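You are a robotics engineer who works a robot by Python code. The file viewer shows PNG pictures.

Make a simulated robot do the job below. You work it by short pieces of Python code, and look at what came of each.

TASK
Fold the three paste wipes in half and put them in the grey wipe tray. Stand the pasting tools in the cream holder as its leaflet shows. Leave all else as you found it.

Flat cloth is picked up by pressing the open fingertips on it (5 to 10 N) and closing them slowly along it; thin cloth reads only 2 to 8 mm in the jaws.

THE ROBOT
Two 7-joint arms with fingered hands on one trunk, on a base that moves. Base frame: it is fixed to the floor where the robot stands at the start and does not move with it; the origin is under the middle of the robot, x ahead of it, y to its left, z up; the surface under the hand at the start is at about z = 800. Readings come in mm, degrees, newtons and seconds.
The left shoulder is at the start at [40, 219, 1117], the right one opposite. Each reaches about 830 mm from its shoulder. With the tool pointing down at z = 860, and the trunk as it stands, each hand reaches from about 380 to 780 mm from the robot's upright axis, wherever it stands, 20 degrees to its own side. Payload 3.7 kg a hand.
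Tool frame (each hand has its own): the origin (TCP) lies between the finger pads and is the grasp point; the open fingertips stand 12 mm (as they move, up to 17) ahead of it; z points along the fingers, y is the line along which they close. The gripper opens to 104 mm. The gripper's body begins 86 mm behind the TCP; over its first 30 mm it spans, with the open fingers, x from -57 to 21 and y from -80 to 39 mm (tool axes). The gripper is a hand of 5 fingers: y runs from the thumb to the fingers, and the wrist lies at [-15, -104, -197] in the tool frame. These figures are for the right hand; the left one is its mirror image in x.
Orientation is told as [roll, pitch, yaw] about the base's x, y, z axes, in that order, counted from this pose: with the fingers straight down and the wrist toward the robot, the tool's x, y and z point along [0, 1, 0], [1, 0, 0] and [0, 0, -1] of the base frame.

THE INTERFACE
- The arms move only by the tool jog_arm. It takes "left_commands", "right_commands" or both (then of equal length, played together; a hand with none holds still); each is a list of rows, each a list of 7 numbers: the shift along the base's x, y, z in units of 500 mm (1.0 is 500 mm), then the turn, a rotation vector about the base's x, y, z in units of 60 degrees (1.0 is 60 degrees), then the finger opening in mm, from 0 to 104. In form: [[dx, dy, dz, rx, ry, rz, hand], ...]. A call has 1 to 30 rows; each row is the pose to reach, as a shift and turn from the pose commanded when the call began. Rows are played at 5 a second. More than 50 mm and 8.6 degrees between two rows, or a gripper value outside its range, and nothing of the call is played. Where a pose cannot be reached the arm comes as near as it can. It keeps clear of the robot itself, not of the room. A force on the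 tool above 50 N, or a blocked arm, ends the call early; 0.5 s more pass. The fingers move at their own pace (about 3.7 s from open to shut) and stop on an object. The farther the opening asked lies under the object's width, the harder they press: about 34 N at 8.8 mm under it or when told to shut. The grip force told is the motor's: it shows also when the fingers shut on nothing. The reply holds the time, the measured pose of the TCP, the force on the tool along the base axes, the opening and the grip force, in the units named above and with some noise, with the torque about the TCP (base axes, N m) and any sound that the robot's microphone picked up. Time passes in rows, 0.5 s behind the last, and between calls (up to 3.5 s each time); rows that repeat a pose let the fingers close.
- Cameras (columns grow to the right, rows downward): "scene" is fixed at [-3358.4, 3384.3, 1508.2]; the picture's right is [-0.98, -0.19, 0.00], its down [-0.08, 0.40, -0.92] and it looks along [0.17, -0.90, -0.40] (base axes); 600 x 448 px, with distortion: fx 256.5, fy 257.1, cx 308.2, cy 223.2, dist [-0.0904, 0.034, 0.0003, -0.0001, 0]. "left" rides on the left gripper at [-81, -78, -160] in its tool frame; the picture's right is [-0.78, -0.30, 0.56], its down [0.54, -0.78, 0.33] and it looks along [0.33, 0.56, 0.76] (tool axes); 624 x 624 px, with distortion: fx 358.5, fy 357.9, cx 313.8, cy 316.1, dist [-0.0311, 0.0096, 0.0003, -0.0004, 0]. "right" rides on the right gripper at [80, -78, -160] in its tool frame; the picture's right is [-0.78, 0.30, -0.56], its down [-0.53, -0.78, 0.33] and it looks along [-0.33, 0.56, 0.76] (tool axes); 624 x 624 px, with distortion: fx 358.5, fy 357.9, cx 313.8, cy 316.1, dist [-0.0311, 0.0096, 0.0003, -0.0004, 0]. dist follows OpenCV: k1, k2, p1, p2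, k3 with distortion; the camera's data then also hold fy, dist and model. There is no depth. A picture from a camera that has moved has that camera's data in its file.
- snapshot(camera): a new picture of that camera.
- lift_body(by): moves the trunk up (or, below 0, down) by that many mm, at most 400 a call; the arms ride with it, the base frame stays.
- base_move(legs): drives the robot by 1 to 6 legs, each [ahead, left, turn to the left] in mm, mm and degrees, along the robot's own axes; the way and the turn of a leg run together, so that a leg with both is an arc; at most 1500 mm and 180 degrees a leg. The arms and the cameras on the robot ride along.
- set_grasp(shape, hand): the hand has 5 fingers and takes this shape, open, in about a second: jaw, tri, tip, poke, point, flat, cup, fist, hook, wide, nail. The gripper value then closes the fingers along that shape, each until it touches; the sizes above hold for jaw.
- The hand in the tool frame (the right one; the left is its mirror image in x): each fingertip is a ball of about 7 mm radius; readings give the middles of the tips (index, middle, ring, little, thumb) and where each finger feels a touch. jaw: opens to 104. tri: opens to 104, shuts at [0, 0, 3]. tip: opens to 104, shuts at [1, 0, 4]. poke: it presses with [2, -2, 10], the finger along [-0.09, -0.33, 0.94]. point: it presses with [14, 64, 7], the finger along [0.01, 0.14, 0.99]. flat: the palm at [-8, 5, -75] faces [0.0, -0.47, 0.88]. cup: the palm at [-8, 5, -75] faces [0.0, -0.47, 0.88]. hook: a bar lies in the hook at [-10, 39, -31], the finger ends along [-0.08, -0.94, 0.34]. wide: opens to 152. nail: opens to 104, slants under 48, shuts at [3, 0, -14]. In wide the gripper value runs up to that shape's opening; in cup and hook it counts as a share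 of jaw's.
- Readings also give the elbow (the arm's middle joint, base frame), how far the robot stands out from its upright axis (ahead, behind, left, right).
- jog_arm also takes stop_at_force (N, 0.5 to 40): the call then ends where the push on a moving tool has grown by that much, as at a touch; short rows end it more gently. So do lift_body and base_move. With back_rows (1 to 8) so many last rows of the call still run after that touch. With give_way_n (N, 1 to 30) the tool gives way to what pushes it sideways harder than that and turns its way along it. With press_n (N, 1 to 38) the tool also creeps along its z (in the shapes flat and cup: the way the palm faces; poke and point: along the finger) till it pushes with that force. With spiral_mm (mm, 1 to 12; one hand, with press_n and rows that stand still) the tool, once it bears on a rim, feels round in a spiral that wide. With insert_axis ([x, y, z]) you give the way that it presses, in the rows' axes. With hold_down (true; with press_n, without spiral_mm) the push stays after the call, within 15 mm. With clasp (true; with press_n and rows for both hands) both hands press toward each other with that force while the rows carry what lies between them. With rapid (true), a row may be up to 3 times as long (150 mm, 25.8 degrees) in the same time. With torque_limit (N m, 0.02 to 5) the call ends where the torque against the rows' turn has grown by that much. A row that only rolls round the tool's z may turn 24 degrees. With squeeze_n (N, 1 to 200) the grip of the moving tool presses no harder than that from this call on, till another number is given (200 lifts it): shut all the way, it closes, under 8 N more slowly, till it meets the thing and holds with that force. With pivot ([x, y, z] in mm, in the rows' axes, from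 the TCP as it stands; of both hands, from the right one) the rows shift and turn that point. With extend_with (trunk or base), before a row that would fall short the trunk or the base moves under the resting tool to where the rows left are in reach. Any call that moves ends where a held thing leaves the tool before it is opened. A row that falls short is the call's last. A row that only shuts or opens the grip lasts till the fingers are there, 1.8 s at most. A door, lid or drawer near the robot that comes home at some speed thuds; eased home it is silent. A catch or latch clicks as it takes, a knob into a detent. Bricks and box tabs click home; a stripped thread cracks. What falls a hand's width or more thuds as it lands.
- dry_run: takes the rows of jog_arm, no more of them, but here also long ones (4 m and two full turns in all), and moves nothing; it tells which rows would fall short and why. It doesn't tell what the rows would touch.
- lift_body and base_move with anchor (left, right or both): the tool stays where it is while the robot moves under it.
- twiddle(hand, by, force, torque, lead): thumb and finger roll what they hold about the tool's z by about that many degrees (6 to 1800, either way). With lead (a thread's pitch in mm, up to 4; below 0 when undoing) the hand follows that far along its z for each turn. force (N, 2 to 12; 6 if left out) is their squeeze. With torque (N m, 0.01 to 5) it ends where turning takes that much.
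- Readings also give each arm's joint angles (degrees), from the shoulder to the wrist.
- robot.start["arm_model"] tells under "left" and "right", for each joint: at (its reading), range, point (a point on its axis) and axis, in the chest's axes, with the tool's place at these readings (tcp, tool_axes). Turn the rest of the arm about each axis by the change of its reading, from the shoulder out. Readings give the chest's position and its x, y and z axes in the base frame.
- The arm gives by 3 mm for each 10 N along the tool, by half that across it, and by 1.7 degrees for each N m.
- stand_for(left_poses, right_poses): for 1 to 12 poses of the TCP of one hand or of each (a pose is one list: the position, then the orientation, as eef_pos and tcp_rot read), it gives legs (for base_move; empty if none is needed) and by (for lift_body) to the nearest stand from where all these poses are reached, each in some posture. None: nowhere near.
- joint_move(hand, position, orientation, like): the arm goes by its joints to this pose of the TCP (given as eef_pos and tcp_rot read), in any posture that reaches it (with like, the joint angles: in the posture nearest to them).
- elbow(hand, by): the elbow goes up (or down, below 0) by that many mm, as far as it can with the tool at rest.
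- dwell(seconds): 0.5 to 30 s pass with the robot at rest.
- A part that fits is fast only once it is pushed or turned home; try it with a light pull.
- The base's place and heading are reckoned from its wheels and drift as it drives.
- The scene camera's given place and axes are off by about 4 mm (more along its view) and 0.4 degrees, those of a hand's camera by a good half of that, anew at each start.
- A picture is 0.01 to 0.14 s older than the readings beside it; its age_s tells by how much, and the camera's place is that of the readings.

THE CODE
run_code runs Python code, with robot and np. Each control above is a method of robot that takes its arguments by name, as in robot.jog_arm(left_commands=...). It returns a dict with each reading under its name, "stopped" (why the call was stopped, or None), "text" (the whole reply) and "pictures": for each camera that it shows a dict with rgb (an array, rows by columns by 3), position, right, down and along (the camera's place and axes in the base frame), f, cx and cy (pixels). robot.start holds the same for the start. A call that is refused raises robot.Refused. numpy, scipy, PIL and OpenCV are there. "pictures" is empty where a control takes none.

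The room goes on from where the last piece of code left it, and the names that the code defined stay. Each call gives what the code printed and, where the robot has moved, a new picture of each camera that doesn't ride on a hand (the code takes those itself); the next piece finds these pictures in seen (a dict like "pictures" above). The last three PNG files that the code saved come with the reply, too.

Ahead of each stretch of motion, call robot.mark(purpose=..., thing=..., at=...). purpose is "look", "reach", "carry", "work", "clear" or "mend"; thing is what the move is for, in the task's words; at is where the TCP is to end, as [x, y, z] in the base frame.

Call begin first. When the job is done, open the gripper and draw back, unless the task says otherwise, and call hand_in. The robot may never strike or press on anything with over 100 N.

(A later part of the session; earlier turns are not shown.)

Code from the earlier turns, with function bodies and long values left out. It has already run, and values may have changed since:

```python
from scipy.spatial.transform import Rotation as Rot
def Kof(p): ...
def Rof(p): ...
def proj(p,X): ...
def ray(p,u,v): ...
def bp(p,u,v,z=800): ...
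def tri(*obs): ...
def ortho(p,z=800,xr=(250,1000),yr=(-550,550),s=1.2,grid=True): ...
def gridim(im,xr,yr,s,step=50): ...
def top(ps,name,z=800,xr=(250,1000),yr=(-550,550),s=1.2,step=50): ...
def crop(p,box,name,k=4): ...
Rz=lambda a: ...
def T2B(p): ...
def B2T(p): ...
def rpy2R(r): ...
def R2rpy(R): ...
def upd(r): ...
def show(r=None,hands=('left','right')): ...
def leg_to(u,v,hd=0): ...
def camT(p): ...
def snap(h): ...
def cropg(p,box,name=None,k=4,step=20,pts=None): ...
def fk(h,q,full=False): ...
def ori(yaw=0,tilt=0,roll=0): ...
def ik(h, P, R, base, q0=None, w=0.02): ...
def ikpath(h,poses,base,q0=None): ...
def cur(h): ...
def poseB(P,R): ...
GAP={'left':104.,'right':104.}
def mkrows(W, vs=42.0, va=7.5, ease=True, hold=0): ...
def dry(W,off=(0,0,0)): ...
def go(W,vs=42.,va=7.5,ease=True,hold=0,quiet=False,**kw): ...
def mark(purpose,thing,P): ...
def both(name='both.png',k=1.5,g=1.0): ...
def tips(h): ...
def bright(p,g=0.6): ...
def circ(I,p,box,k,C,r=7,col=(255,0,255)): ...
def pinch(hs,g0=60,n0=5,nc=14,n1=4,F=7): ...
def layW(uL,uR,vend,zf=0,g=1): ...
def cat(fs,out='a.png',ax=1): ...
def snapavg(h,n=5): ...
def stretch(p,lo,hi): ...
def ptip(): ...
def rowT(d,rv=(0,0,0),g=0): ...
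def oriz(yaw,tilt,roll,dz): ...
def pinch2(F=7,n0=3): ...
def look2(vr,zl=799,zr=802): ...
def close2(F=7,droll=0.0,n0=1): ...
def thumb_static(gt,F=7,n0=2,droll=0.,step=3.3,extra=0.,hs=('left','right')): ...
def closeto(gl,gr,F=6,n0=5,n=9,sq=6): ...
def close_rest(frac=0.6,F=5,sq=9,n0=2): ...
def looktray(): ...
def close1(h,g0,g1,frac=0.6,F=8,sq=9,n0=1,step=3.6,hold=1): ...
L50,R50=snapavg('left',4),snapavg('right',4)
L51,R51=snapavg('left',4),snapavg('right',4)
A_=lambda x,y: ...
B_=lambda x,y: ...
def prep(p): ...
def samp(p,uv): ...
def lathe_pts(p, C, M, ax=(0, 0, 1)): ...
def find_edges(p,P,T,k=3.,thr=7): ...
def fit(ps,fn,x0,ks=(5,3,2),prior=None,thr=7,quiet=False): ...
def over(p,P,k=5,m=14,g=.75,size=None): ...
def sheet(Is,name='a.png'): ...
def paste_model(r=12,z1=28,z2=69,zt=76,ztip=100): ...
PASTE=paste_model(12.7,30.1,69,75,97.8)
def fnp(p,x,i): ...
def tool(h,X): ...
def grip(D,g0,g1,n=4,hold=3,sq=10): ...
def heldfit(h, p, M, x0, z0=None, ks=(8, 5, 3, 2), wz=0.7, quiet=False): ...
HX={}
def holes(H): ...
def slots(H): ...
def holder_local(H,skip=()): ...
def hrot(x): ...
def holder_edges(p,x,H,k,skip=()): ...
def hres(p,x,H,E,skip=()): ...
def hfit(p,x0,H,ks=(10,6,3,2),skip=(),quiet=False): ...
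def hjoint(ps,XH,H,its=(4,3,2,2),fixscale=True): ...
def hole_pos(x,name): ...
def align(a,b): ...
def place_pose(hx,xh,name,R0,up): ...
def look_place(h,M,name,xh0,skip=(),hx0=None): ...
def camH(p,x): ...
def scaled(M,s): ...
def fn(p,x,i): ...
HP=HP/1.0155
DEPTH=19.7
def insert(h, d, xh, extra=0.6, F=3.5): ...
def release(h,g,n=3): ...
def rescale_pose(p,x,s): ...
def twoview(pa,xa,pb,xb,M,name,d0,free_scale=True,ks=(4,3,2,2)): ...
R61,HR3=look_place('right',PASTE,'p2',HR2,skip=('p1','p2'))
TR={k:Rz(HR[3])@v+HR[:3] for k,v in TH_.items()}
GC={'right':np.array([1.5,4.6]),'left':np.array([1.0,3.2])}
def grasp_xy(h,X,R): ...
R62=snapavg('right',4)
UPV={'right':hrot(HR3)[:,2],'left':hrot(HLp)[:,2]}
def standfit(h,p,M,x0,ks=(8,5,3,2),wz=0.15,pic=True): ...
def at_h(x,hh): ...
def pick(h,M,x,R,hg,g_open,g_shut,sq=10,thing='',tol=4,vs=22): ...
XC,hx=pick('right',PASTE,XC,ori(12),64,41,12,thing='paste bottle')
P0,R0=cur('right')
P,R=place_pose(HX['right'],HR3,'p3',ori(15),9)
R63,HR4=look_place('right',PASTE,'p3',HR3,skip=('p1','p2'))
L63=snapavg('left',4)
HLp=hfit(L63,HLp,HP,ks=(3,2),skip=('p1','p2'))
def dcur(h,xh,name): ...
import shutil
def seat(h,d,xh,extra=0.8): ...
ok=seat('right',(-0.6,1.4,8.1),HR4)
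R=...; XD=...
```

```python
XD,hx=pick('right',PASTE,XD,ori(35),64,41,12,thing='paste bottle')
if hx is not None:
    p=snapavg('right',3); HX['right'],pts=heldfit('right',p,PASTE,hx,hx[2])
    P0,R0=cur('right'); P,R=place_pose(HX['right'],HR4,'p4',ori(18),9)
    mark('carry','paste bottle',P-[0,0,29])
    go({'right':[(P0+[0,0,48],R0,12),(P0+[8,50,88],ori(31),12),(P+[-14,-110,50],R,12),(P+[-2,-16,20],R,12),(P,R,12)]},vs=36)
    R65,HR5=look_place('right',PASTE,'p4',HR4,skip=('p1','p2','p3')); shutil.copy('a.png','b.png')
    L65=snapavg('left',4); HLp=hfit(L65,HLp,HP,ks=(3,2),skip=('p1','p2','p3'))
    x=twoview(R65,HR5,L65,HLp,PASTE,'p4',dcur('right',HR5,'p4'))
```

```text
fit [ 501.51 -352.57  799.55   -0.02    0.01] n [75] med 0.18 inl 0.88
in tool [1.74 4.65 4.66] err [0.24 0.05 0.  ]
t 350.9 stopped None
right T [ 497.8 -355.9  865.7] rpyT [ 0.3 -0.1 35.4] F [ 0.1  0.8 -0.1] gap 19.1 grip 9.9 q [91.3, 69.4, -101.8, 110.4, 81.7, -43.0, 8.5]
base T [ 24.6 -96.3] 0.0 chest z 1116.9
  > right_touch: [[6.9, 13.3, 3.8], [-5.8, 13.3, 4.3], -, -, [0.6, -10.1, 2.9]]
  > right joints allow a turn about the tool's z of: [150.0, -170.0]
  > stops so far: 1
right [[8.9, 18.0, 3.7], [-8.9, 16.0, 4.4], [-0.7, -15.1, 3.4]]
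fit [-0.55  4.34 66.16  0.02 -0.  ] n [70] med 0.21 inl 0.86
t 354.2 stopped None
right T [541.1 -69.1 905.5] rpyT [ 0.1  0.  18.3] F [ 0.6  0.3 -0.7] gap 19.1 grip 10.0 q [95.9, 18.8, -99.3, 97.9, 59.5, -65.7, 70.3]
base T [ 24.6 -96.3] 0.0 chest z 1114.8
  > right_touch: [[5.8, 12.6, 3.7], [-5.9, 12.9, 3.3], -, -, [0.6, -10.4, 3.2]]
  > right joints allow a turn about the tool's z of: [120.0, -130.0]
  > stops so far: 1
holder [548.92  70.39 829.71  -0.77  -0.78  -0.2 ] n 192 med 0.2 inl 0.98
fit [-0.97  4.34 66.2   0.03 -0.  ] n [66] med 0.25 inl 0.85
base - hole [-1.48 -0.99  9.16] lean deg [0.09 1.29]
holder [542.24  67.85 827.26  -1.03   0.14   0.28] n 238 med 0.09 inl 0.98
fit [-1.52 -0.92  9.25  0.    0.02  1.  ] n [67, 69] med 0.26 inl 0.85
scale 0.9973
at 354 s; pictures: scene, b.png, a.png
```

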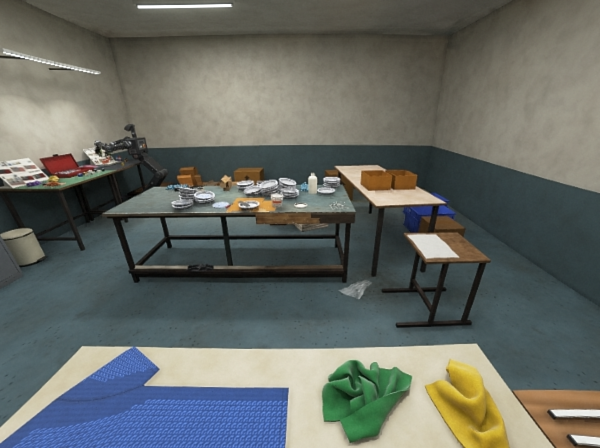

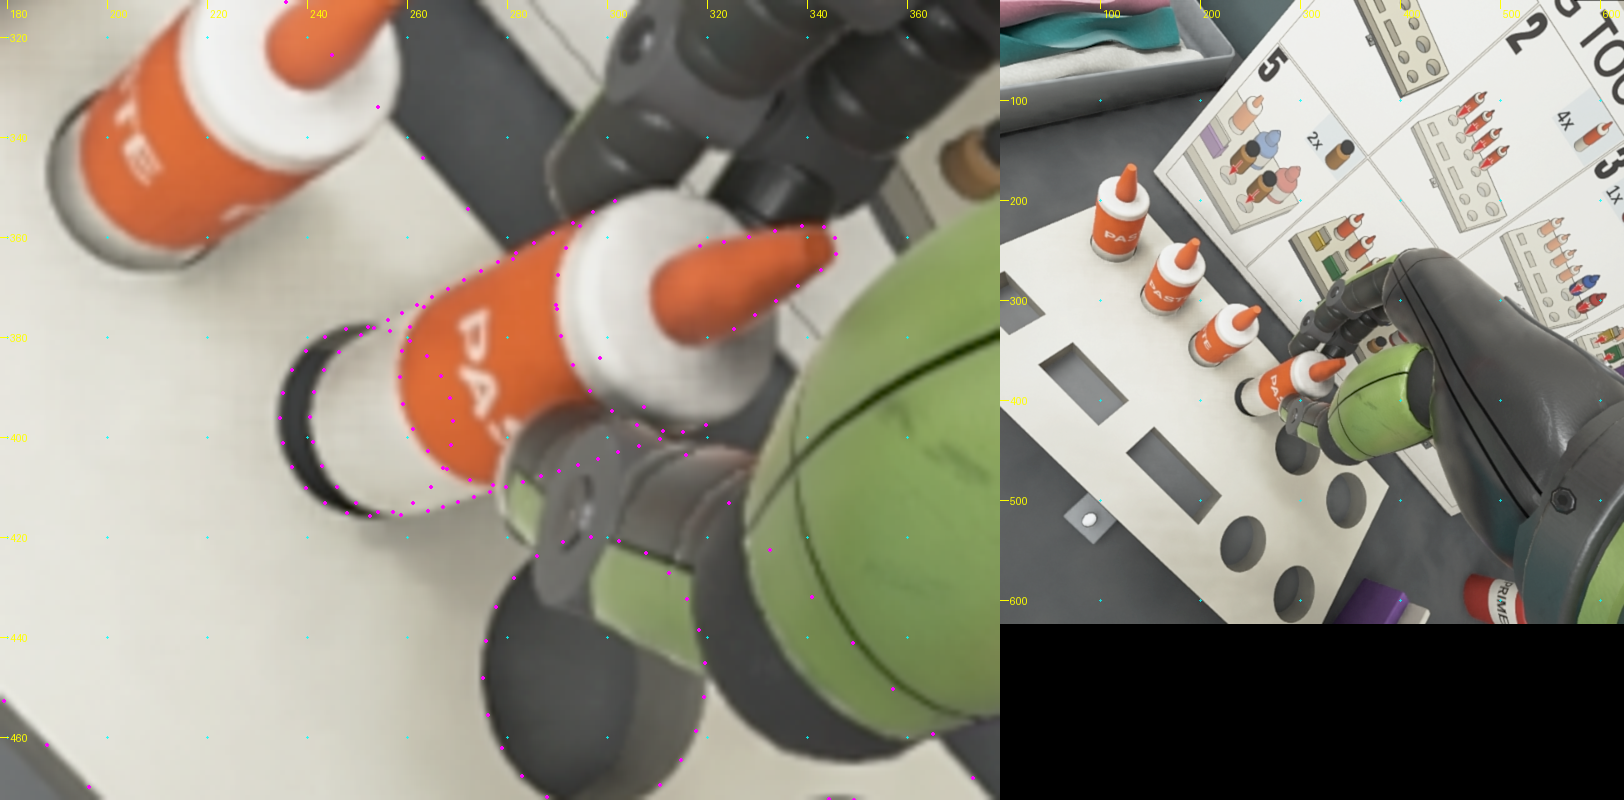

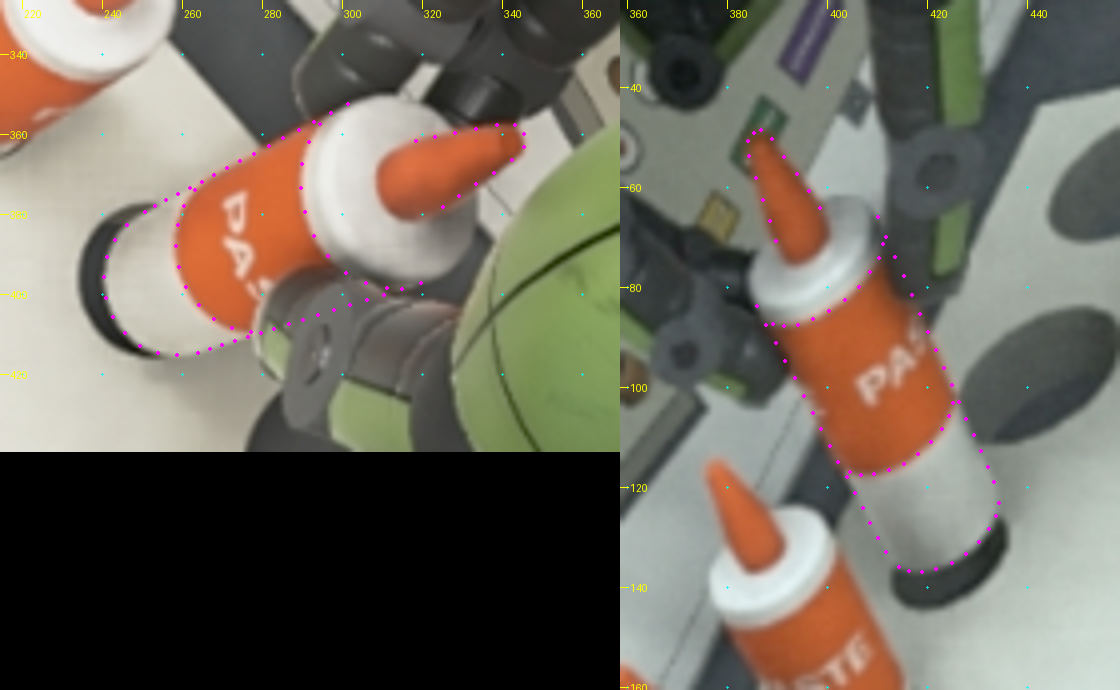

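```python
ok=seat('right',(-1.5,-0.75,9.2),HR5)
if ok:
    Pr,Rr=cur('right'); mark('clear','paste bottle',Pr+[0,-10,62]); release('right',38)
    R=ori(-8); xy=grasp_xy('right',TR['blue']+[0,-6,0],R)
    mark('reach','blue bottle',np.r_[xy,855])
    go({'right':[(Pr+[0,0,30],Rr,40),(Pr+[2,-14,62],ori(17),46),((580,-250,955),ori(6),54),((640,-385,950),ori(-4),54),(np.r_[xy,928],R,54)]},vs=40)
    R66=snapavg('right',4)
    def big_model(r=17.3,z1=28,z2=53,zt=60,ztip=93):
        return {'sides':[(r,3,r,zt-3,14),(8,ztip-18,3.6,ztip-3,4)],'arcs':[(r-.3,0.7,-70,70,12),(r,z1,-65,65,12),(r,z2,-65,65,12),(2.2,ztip-.7,130,230,3)]}
    BIG=big_model()
    sheet([over(p,lathe_pts(p,np.array(c),BIG,u)[0],size=620,m=20) for p,c,u in((R66,np.r_[TR['blue'][:2]+[0,-6],802],UPV['right']),(R66,np.r_[TR['red'][:2]+[0,-6],802],UPV['right']),(L51,[577.3,-369.4,799],(0,0,1)))]+[cropg(bright(R66,.75),(0,0,624,624),None,k=1,step=100)],'a.png')
```

```text
t 356.4 stopped None
right T [543.4 -69.  877.3] rpyT [ 0.1 -0.1 18.3] F [-0.4  0.2  0.7] gap 19.1 grip 9.6 q [93.6, 18.2, -101.8, 96.8, 56.4, -63.1, 71.8]
base T [ 24.6 -96.3] 0.0 chest z 1114.7
  > right_touch: [[6.9, 13.3, 4.3], [-5.6, 13.7, 4.2], -, -, [-0.1, -10.9, 2.8]]
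  > right joints allow a turn about the tool's z of: [120.0, -120.0]
  > stops so far: 1
depth 19.0
t 361.4 stopped None
right T [ 668.2 -425.6  927. ] rpyT [-0.1  0.2 -7.8] F [-0.2  0.4 -0.5] gap 53.4 grip 0.1 q [96.8, 47.3, -99.5, 73.5, 72.5, -57.2, 40.9]
base T [ 24.6 -96.3] 0.0 chest z 1114.6
  > right joints allow a turn about the tool's z of: [90.0, -70.0]
  > stops so far: 1
at 361 s; pictures: scene
```

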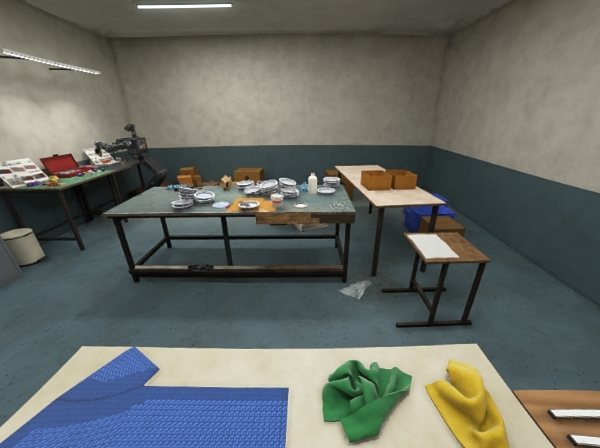

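View /workdir/runs/start0/a.png

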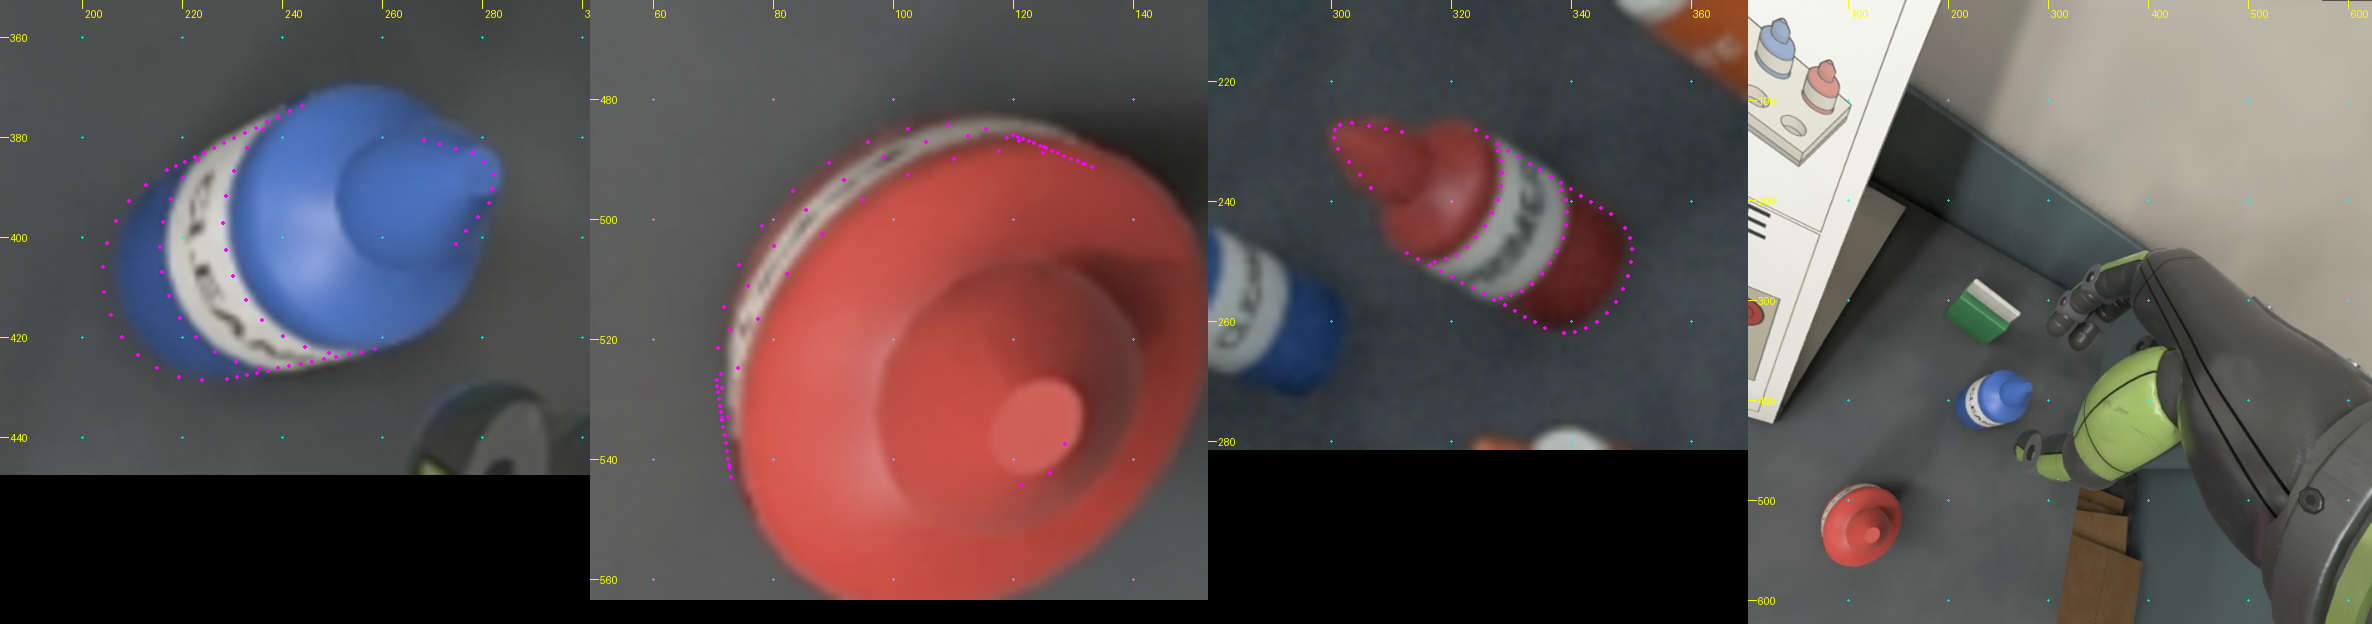

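```python
def big_model(r=17.3,z1=28,z2=53,ztip=93,rc=8.5):
    return {'sides':[(r,3,r,z1-3,5),(r+.3,z1+2,r+.3,z2-2,7),(rc,ztip-17,3.6,ztip-3,4)],'arcs':[(r-.3,0.7,-70,70,12),(r+.3,z1,-65,65,12),(r+.3,z2,-65,65,12),(2.8,ztip,130,230,4)]}
V=[(R66,[673.8,-426,801],UPV['right']),(L51,[577.6,-370,799],(0,0,1)),(L51,[665.6,-424,799],(0,0,1)),(L50,[577.6,-370,799],(0,0,1)),(L50,[665.6,-424,799],(0,0,1))]
def fn(p,x,i): return lathe_pts(p,np.r_[x[5+2*i:7+2*i],V[i][1][2]],big_model(*x[:5]),V[i][2])
x=fit([v[0] for v in V],fn,np.r_[17.2,28,53,93,8.5,np.ravel([v[1][:2] for v in V])],ks=(3,2.5,2,2),thr=5)
BIG=big_model(*x[:5]); XB=np.r_[x[5:7],801,UPV['right'][:2]]
sheet([over(v[0],fn(v[0],x,i)[0],size=450,m=8) for i,v in enumerate(V)],'b.png')
```

```text
fit [  18.1    25.62   51.05   89.62   10.39  675.23 -427.55  579.07 -373.31  668.55 -428.47  581.79 -370.59  671.1  -425.49] n [70, 70, 72, 68, 71] med 0.2 inl 0.86
at 361 s; pictures: none, as the robot has not moved
```

View /workdir/runs/start0/b.png

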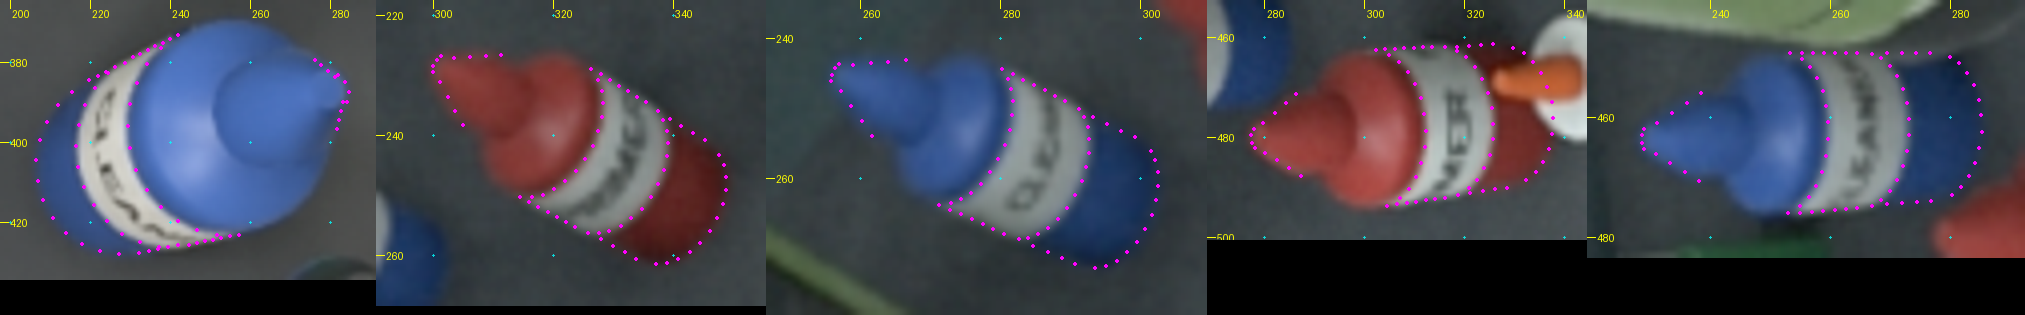

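```python
GC['right']=np.array([1.2,4.4])
XB2,hx=pick('right',BIG,XB,ori(-8),48,52,22,sq=12,thing='blue bottle')
if hx is not None:
    p=snapavg('right',3); HX['right'],pts=heldfit('right',p,BIG,hx,hx[2]); over(p,pts,size=700,m=40).save('b.png')
```

```text
fit [ 673.81 -426.04  801.21   -0.01    0.02] n [70] med 0.27 inl 0.82
in tool [2.43 2.87 2.82] err [ 1.23 -1.53  0.  ]
t 365.5 stopped None
right T [ 668.7 -425.7  849.2] rpyT [ 0.5 -0.2 -8.1] F [0.4 0.4 0.2] gap 30.0 grip 10.0 q [89.1, 46.6, -102.0, 72.1, 67.3, -48.3, 45.9]
base T [ 24.6 -96.3] 0.0 chest z 1115.1
  > right_touch: [[6.8, 18.0, 4.0], [-6.2, 17.5, 3.8], -, -, [-0.5, -15.7, 2.8]]
  > right joints allow a turn about the tool's z of: [90.0, -60.0]
  > stops so far: 1
right [[7.9, 22.9, 4.0], [-9.3, 23.0, 4.5], [-0.2, -20.1, 2.5]]
fit [-0.57  4.4  48.09  0.02 -0.02] n [63] med 0.39 inl 0.73
at 366 s; pictures: scene, a.png, b.png
```

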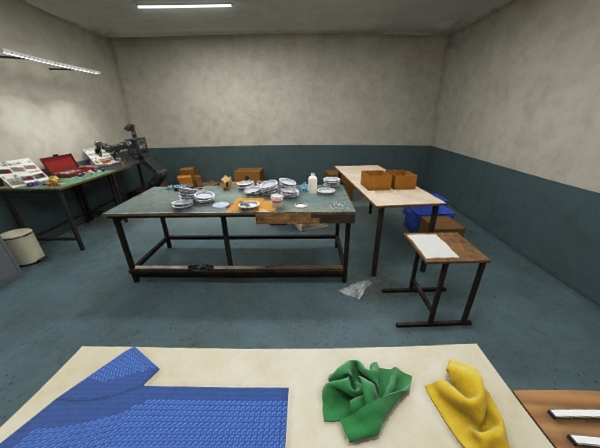

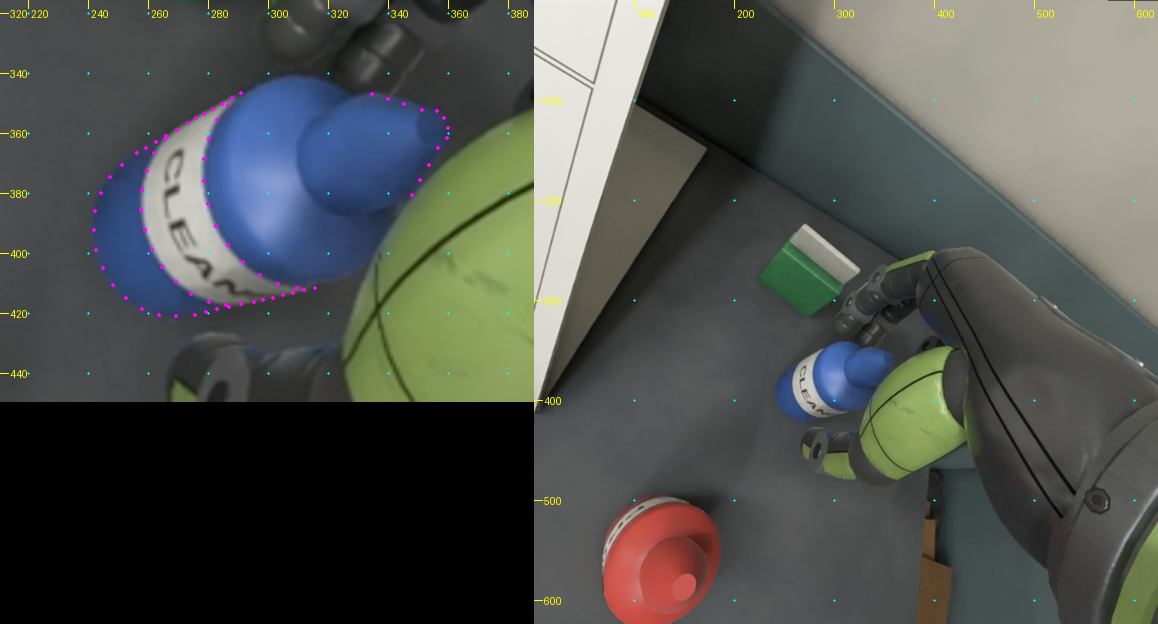

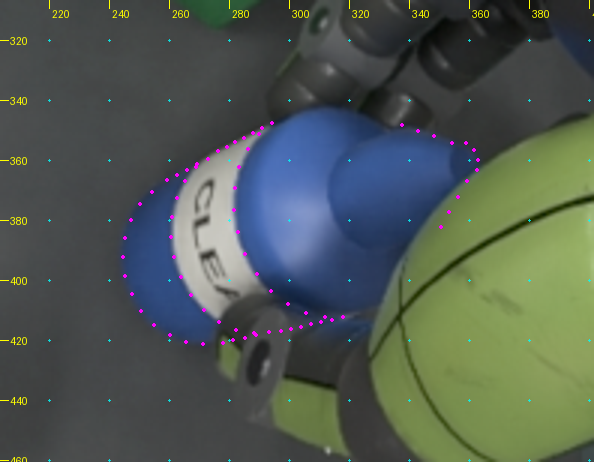

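```python
R67=snapavg('right',4)
P0,R0=cur('right'); P,R=place_pose(HX['right'],HR5,'blue',ori(14),9)
mark('carry','blue bottle',P-[0,0,29])
go({'right':[(P0+[-3,0,70],R0,22),((630,-392,964),ori(-3),22),((578,-275,955),ori(7),22),(P+[3,-24,24],R,22),(P,R,22)]},vs=38)
SK=('p1','p2','p3','p4')
R68,HR6=look_place('right',BIG,'blue',HR5,skip=SK); shutil.copy('a.png','b.png')
L68=snapavg('left',4); HLp=hfit(L68,HLp,HP,ks=(3,2),skip=SK)
x=twoview(R68,HR6,L68,HLp,BIG,'blue',dcur('right',HR6,'blue'))
```

```text
t 368.5 stopped None
right T [ 542.4 -119.5  887. ] rpyT [ 0.2  0.  13.9] F [ 0.1  0.4 -0.9] gap 30.0 grip 12.3 q [94.6, 26.0, -101.3, 102.6, 56.3, -65.3, 73.3]
base T [ 24.6 -96.3] 0.0 chest z 1115.1
  > right_touch: [[7.1, 19.5, 4.3], [-6.0, 17.8, 3.9], -, -, [-0.2, -16.0, 3.4]]
  > right joints allow a turn about the tool's z of: [140.0, -140.0]
  > stops so far: 1
holder [549.32  70.63 828.81  -0.77  -0.67  -0.24] n 135 med 0.21 inl 0.95
fit [ 2.45  1.7  48.05  0.    0.02] n [48] med 0.39 inl 0.61
base - hole [-3.26  0.63  9.41] lean deg [ 1.74 -0.1 ]
holder [542.1   67.86 827.63  -1.04   0.07   0.29] n 189 med 0.07 inl 1.0
fit [-4.62  2.85  7.38  0.06 -0.03  0.98] n [53, 63] med 0.48 inl 0.62
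scale 0.9778
at 369 s; pictures: scene, b.png, a.png
```

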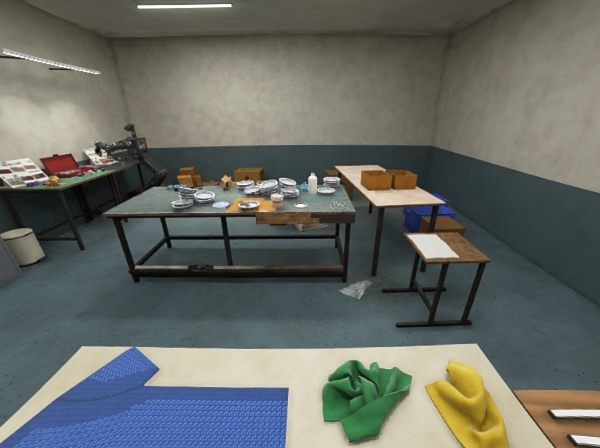

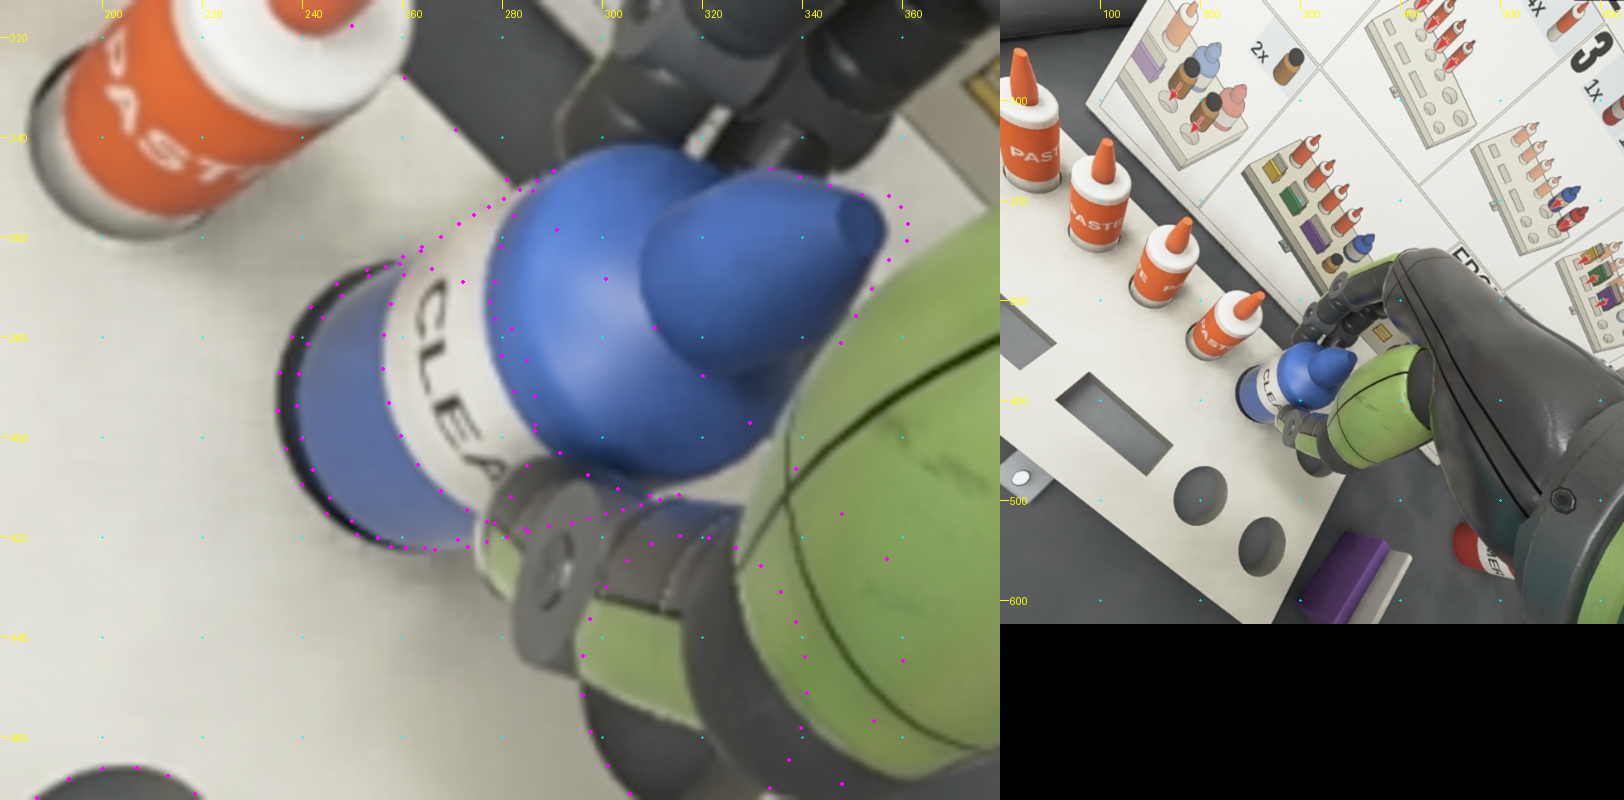

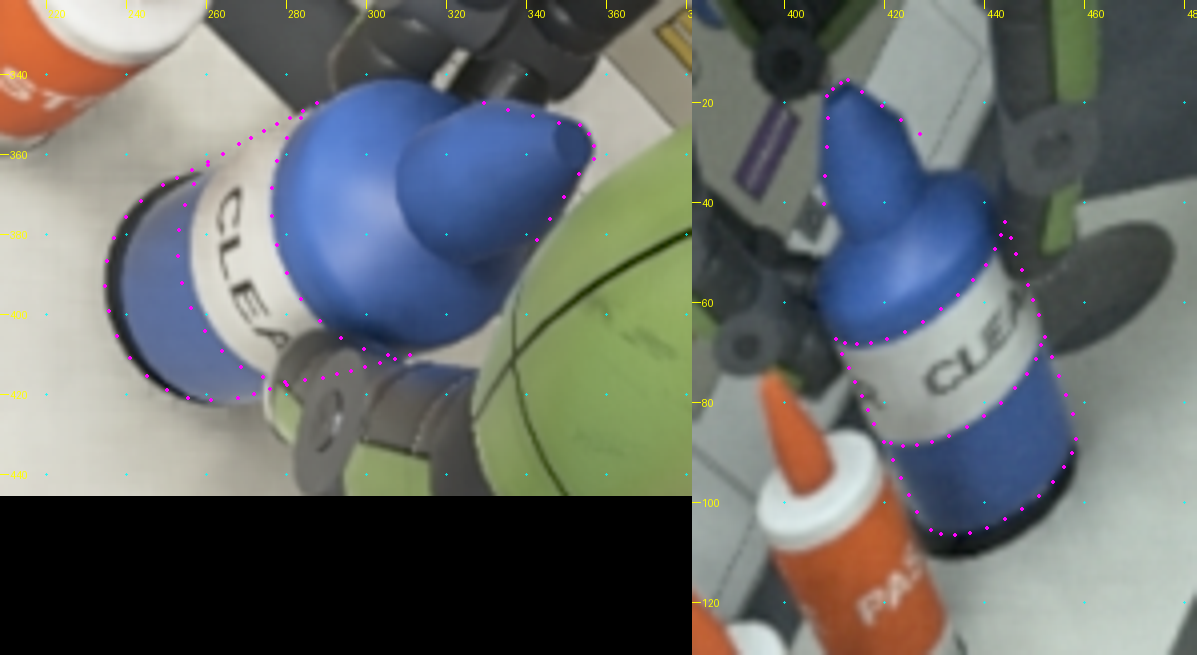

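```python
ps=[camH(R68,HR6),camH(L68,HLp)]; c=hole_pos(np.zeros(6),'blue')
def bm(r,z1,z2,ztip,rc,foot):
    M=big_model(r,z1,z2,ztip,rc)
    if not foot: M['arcs']=M['arcs'][1:]; M['sides']=M['sides'][1:]
    return M
x=np.r_[-2,1,8.5,0.02,0,17.7,25.6,51,89.6,10.2]
for foot,ks in((0,(4,3,2)),(1,(1.5,1.5,1.5))):
    fn=lambda p,x,i: lathe_pts(p,c+x[:3],bm(*x[5:],foot),(x[3],x[4],1))
    x=fit(ps,fn,x,ks=ks,thr=5,prior=None if foot else (lambda y:(y[6]-25.6)*3))
sheet([over(p,fn(p,x,0)[0],size=900,m=15) for p in ps],'a.png')
```

```text
fit [-1.72 -0.77  6.37  0.03  0.02 18.02 25.6  50.3  89.31 11.28] n [41, 43] med 0.21 inl 0.75
fit [-1.89 -0.23  5.4   0.03  0.01 18.07 26.65 50.99 89.55 11.48] n [58, 65] med 0.21 inl 0.79
at 369 s; pictures: a.png
```

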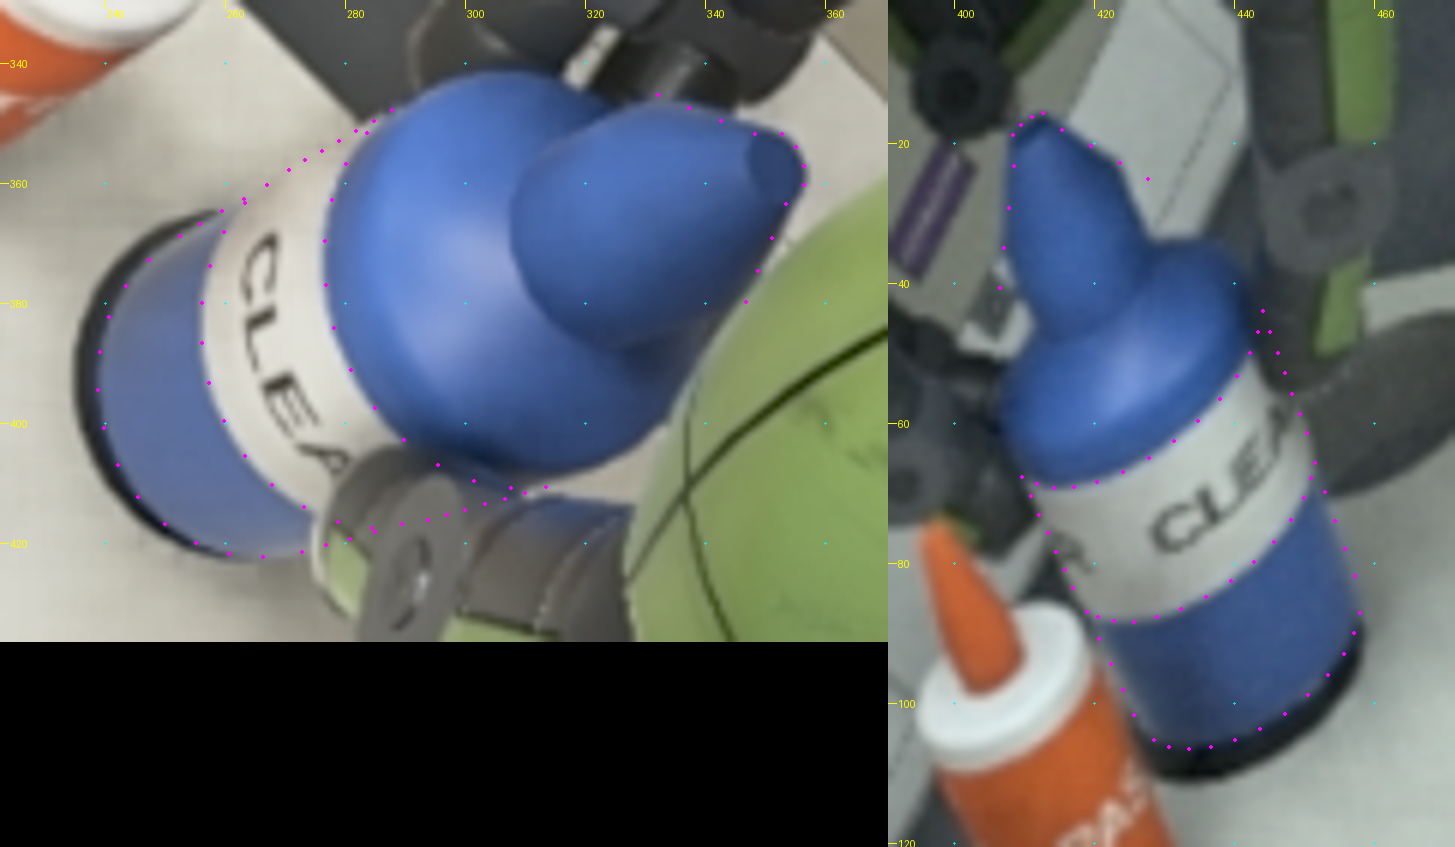

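```python
BIG=bm(*x[5:],1); BIG['sides'][2]=(9.5,x[8]-13,4.2,x[8]-2.5,4); BIGP=x[5:].copy()
def seat2(h,xf,xh,name,extra=0.8,F=3.5,dyaw=0):
    # xf: base offset (3) and lean slopes (2) in holder axes
    Rm=hrot(xh); d=np.array(xf[:3],float); P0,R0=cur(h); base=hole_pos(xh,name)+Rm@d
    Rc=Rz(dyaw)@align(Rm@np.array([xf[3],xf[4],1]),Rm[:,2]); rv=np.degrees(Rot.from_matrix(Rc).as_rotvec())
    if np.linalg.norm(rv)<0.7: Rc=np.eye(3); rv=np.zeros(3)
    dP=(Rc-np.eye(3))@(P0-base)
    tot=d[2]+DEPTH+extra; z=max(0.,d[2]-5)*.6; zs=[z*.5,z] if np.linalg.norm(rv)>0 or np.hypot(*d[:2])>2.5 else [z]
    while z<tot-1e-6:
        below=z-d[2]; st=2. if -4<below<1.5 else (1.5 if tot-z<4.5 else 4.); z=min(tot,z+st); zs.append(z)
    rows=[rowT(dP+Rm@np.array([-d[0],-d[1],-z]),rv,g=float(GAP[h])) for z in zs]
    r=upd(robot.jog_arm(**{h+'_commands':rows},stop_at_force=F)); show(r,[h])
    depth=P0[2]-cur(h)[0][2]-d[2]; print('depth %.1f'%depth); return depth>17.5
ok=seat2('right',x,HR6,'blue')
p=snapavg('right',3); sheet([cropg(bright(p,.75),(180,300,380,460),None,k=4),cropg(bright(snapavg('left',3),.75),(360,0,520,160),None,k=4)],'a.png')
```

```text
t 371.4 stopped None
right T [ 543.1 -119.8  862. ] rpyT [ 0.2 -2.1 14. ] F [ 0.3 -0.5  1.6] gap 29.2 grip 11.9 q [91.2, 26.3, -102.5, 103.4, 49.3, -63.8, 76.6]
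base T [ 24.6 -96.3] 0.0 chest z 1115.1
  > right_touch: [[6.7, 19.4, 4.2], [-5.9, 17.5, 3.6], -, -, [-0.2, -16.3, 3.4]]
  > right joints allow a turn about the tool's z of: [150.0, -150.0]
  > stops so far: 1
depth 19.6
at 371 s; pictures: scene, a.png
```

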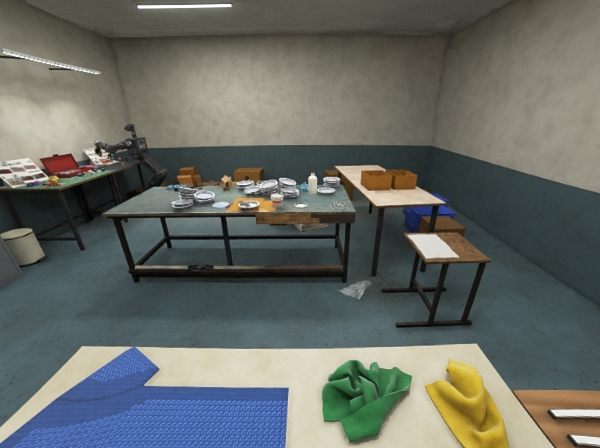

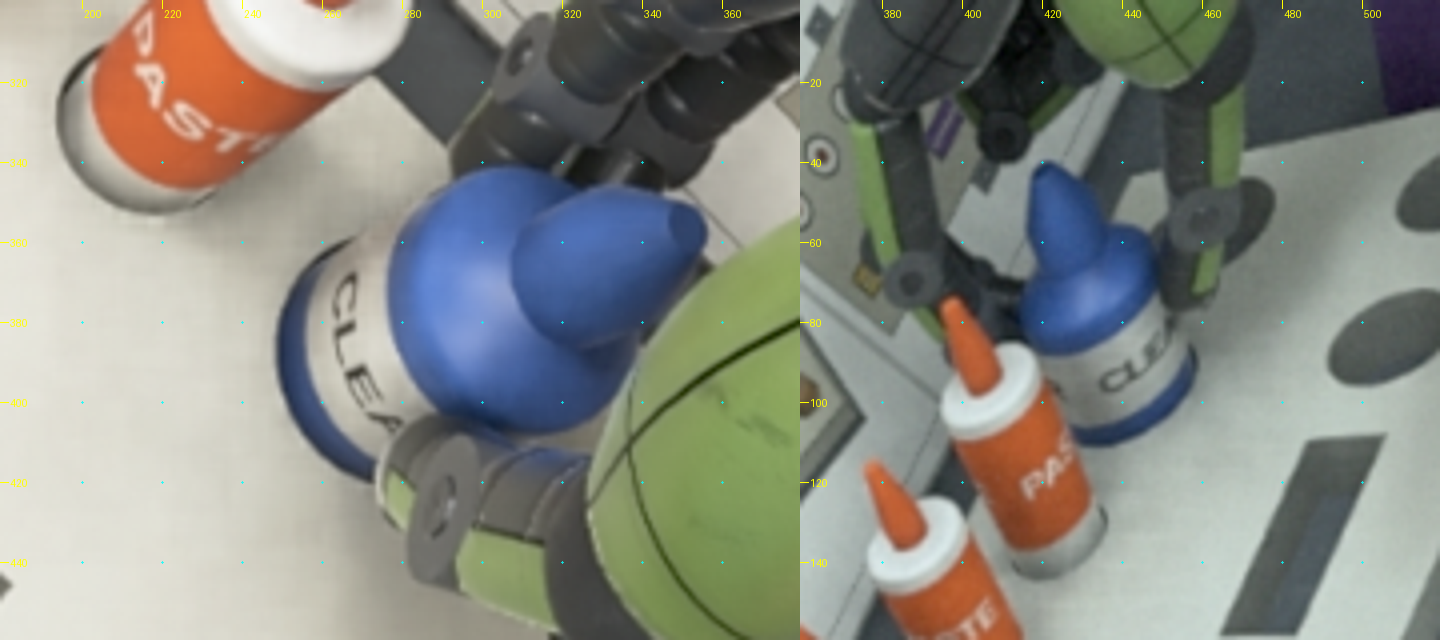

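```python
Pr,Rr=cur('right'); mark('clear','blue bottle',Pr+[0,-10,68]); release('right',49)
R=ori(8); xy=grasp_xy('right',np.array([585.5,-371]),R)
mark('reach','red bottle',np.r_[xy,849])
go({'right':[(Pr+[0,0,36],Rr,52),(Pr+[2,-14,70],ori(13),54),((xy[0]-8,xy[1]+70,942),ori(10),54),(np.r_[xy,926],R,54)]},vs=38)
R69=snapavg('right',4); XR=standfit('right',R69,BIG,np.r_[586,-371,800],ks=(6,4,2,2))
```

```text
t 376.2 stopped None
right T [ 580.8 -372.5  926.4] rpyT [0.7 0.1 8.1] F [-0.   1.  -0.2] gap 52.6 grip 0.0 q [97.7, 58.8, -98.7, 98.9, 72.0, -56.3, 38.9]
base T [ 24.6 -96.3] 0.0 chest z 1115.5
  > right joints allow a turn about the tool's z of: [160.0, -120.0]
  > stops so far: 1
fit [ 586.16 -371.51  801.44   -0.01    0.01] n [70] med 0.19 inl 0.9
at 376 s; pictures: scene, a.png
```

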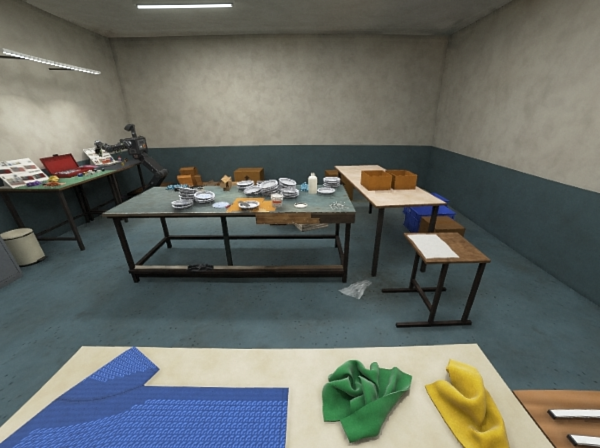

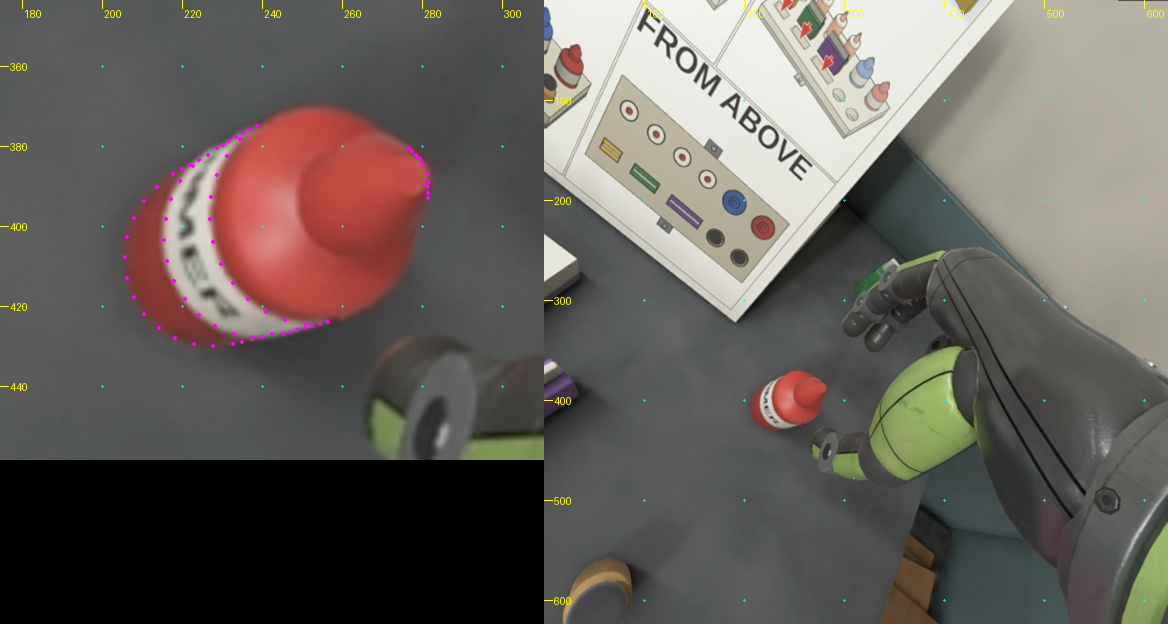

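```python
XR2,hx=pick('right',BIG,XR,ori(8),47,52,22,sq=12,thing='red bottle')
if hx is not None:
    p=snapavg('right',3); HX['right'],pts=heldfit('right',p,BIG,hx,hx[2],ks=(5,3,2))
    P0,R0=cur('right'); P,R=place_pose(HX['right'],HR6,'red',ori(12),11)
    mark('carry','red bottle',P-[0,0,31])
    go({'right':[(P0+[0,0,38],R0,22),(P0+[-6,40,66],R0,22),(P+[10,-45,24],R,22),(P,R,22)]},vs=34)
    SK=('p1','p2','p3','p4','blue')
    R70,HR7=look_place('right',BIG,'red',HR6,skip=SK); shutil.copy('a.png','b.png')
    L70=snapavg('left',4); HLp=hfit(L70,HLp,HP,ks=(3,2),skip=SK)
    x=twoview(R70,HR7,L70,HLp,BIG,'red',dcur('right',HR7,'red'),ks=(3,2,1.5))
```

```text
fit [ 585.27 -370.47  800.07   -0.01    0.01] n [71] med 0.19 inl 0.91
in tool [2.26 2.99 4.05] err [ 1.06 -1.41  0.  ]
t 379.8 stopped None
right T [ 580.  -371.7  848.3] rpyT [ 0.1 -0.2  7.8] F [0.6 0.5 0. ] gap 30.4 grip 10.1 q [90.1, 57.7, -102.8, 98.2, 62.0, -47.9, 45.5]
base T [ 24.6 -96.3] 0.0 chest z 1114.5
  > right_touch: [[6.1, 19.3, 4.0], [-6.8, 19.1, 3.7], -, -, [1.5, -15.2, 2.5]]
  > right joints allow a turn about the tool's z of: [160.0, -120.0]
  > stops so far: 1
right [[8.8, 23.4, 3.2], [-8.9, 24.0, 4.1], [-0.4, -21.6, 3.2]]
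fit [-0.46  5.07 48.3   0.02 -0.01] n [63] med 0.23 inl 0.81
t 382.7 stopped None
right T [ 541.6 -175.3  888.5] rpyT [-0.1 -0.3 11.9] F [ 0.2  0.5 -0.8] gap 30.4 grip 11.6 q [95.4, 35.0, -102.0, 107.5, 55.8, -64.3, 71.3]
base T [ 24.6 -96.3] 0.0 chest z 1113.5
  > right_touch: [[4.8, 19.4, 4.6], [-7.6, 19.0, 4.4], -, -, [0.4, -15.5, 3.4]]
  > right joints allow a turn about the tool's z of: [140.0, -190.0]
  > stops so far: 1
holder [549.31  69.44 829.23  -0.71  -0.39  -0.12] n 104 med 0.24 inl 0.95
fit [-1.05  5.16 48.44  0.03 -0.01] n [63] med 0.25 inl 0.73
base - hole [ 0.93 -0.82 10.37] lean deg [-0.95  1.55]
holder [542.34  67.61 827.17  -1.06  -0.     0.22] n 174 med 0.08 inl 1.0
fit [ 0.95 -0.69 10.17 -0.01  0.02  1.  ] n [62, 50] med 0.23 inl 0.81
scale 0.9971
at 383 s; pictures: scene, b.png, a.png
```

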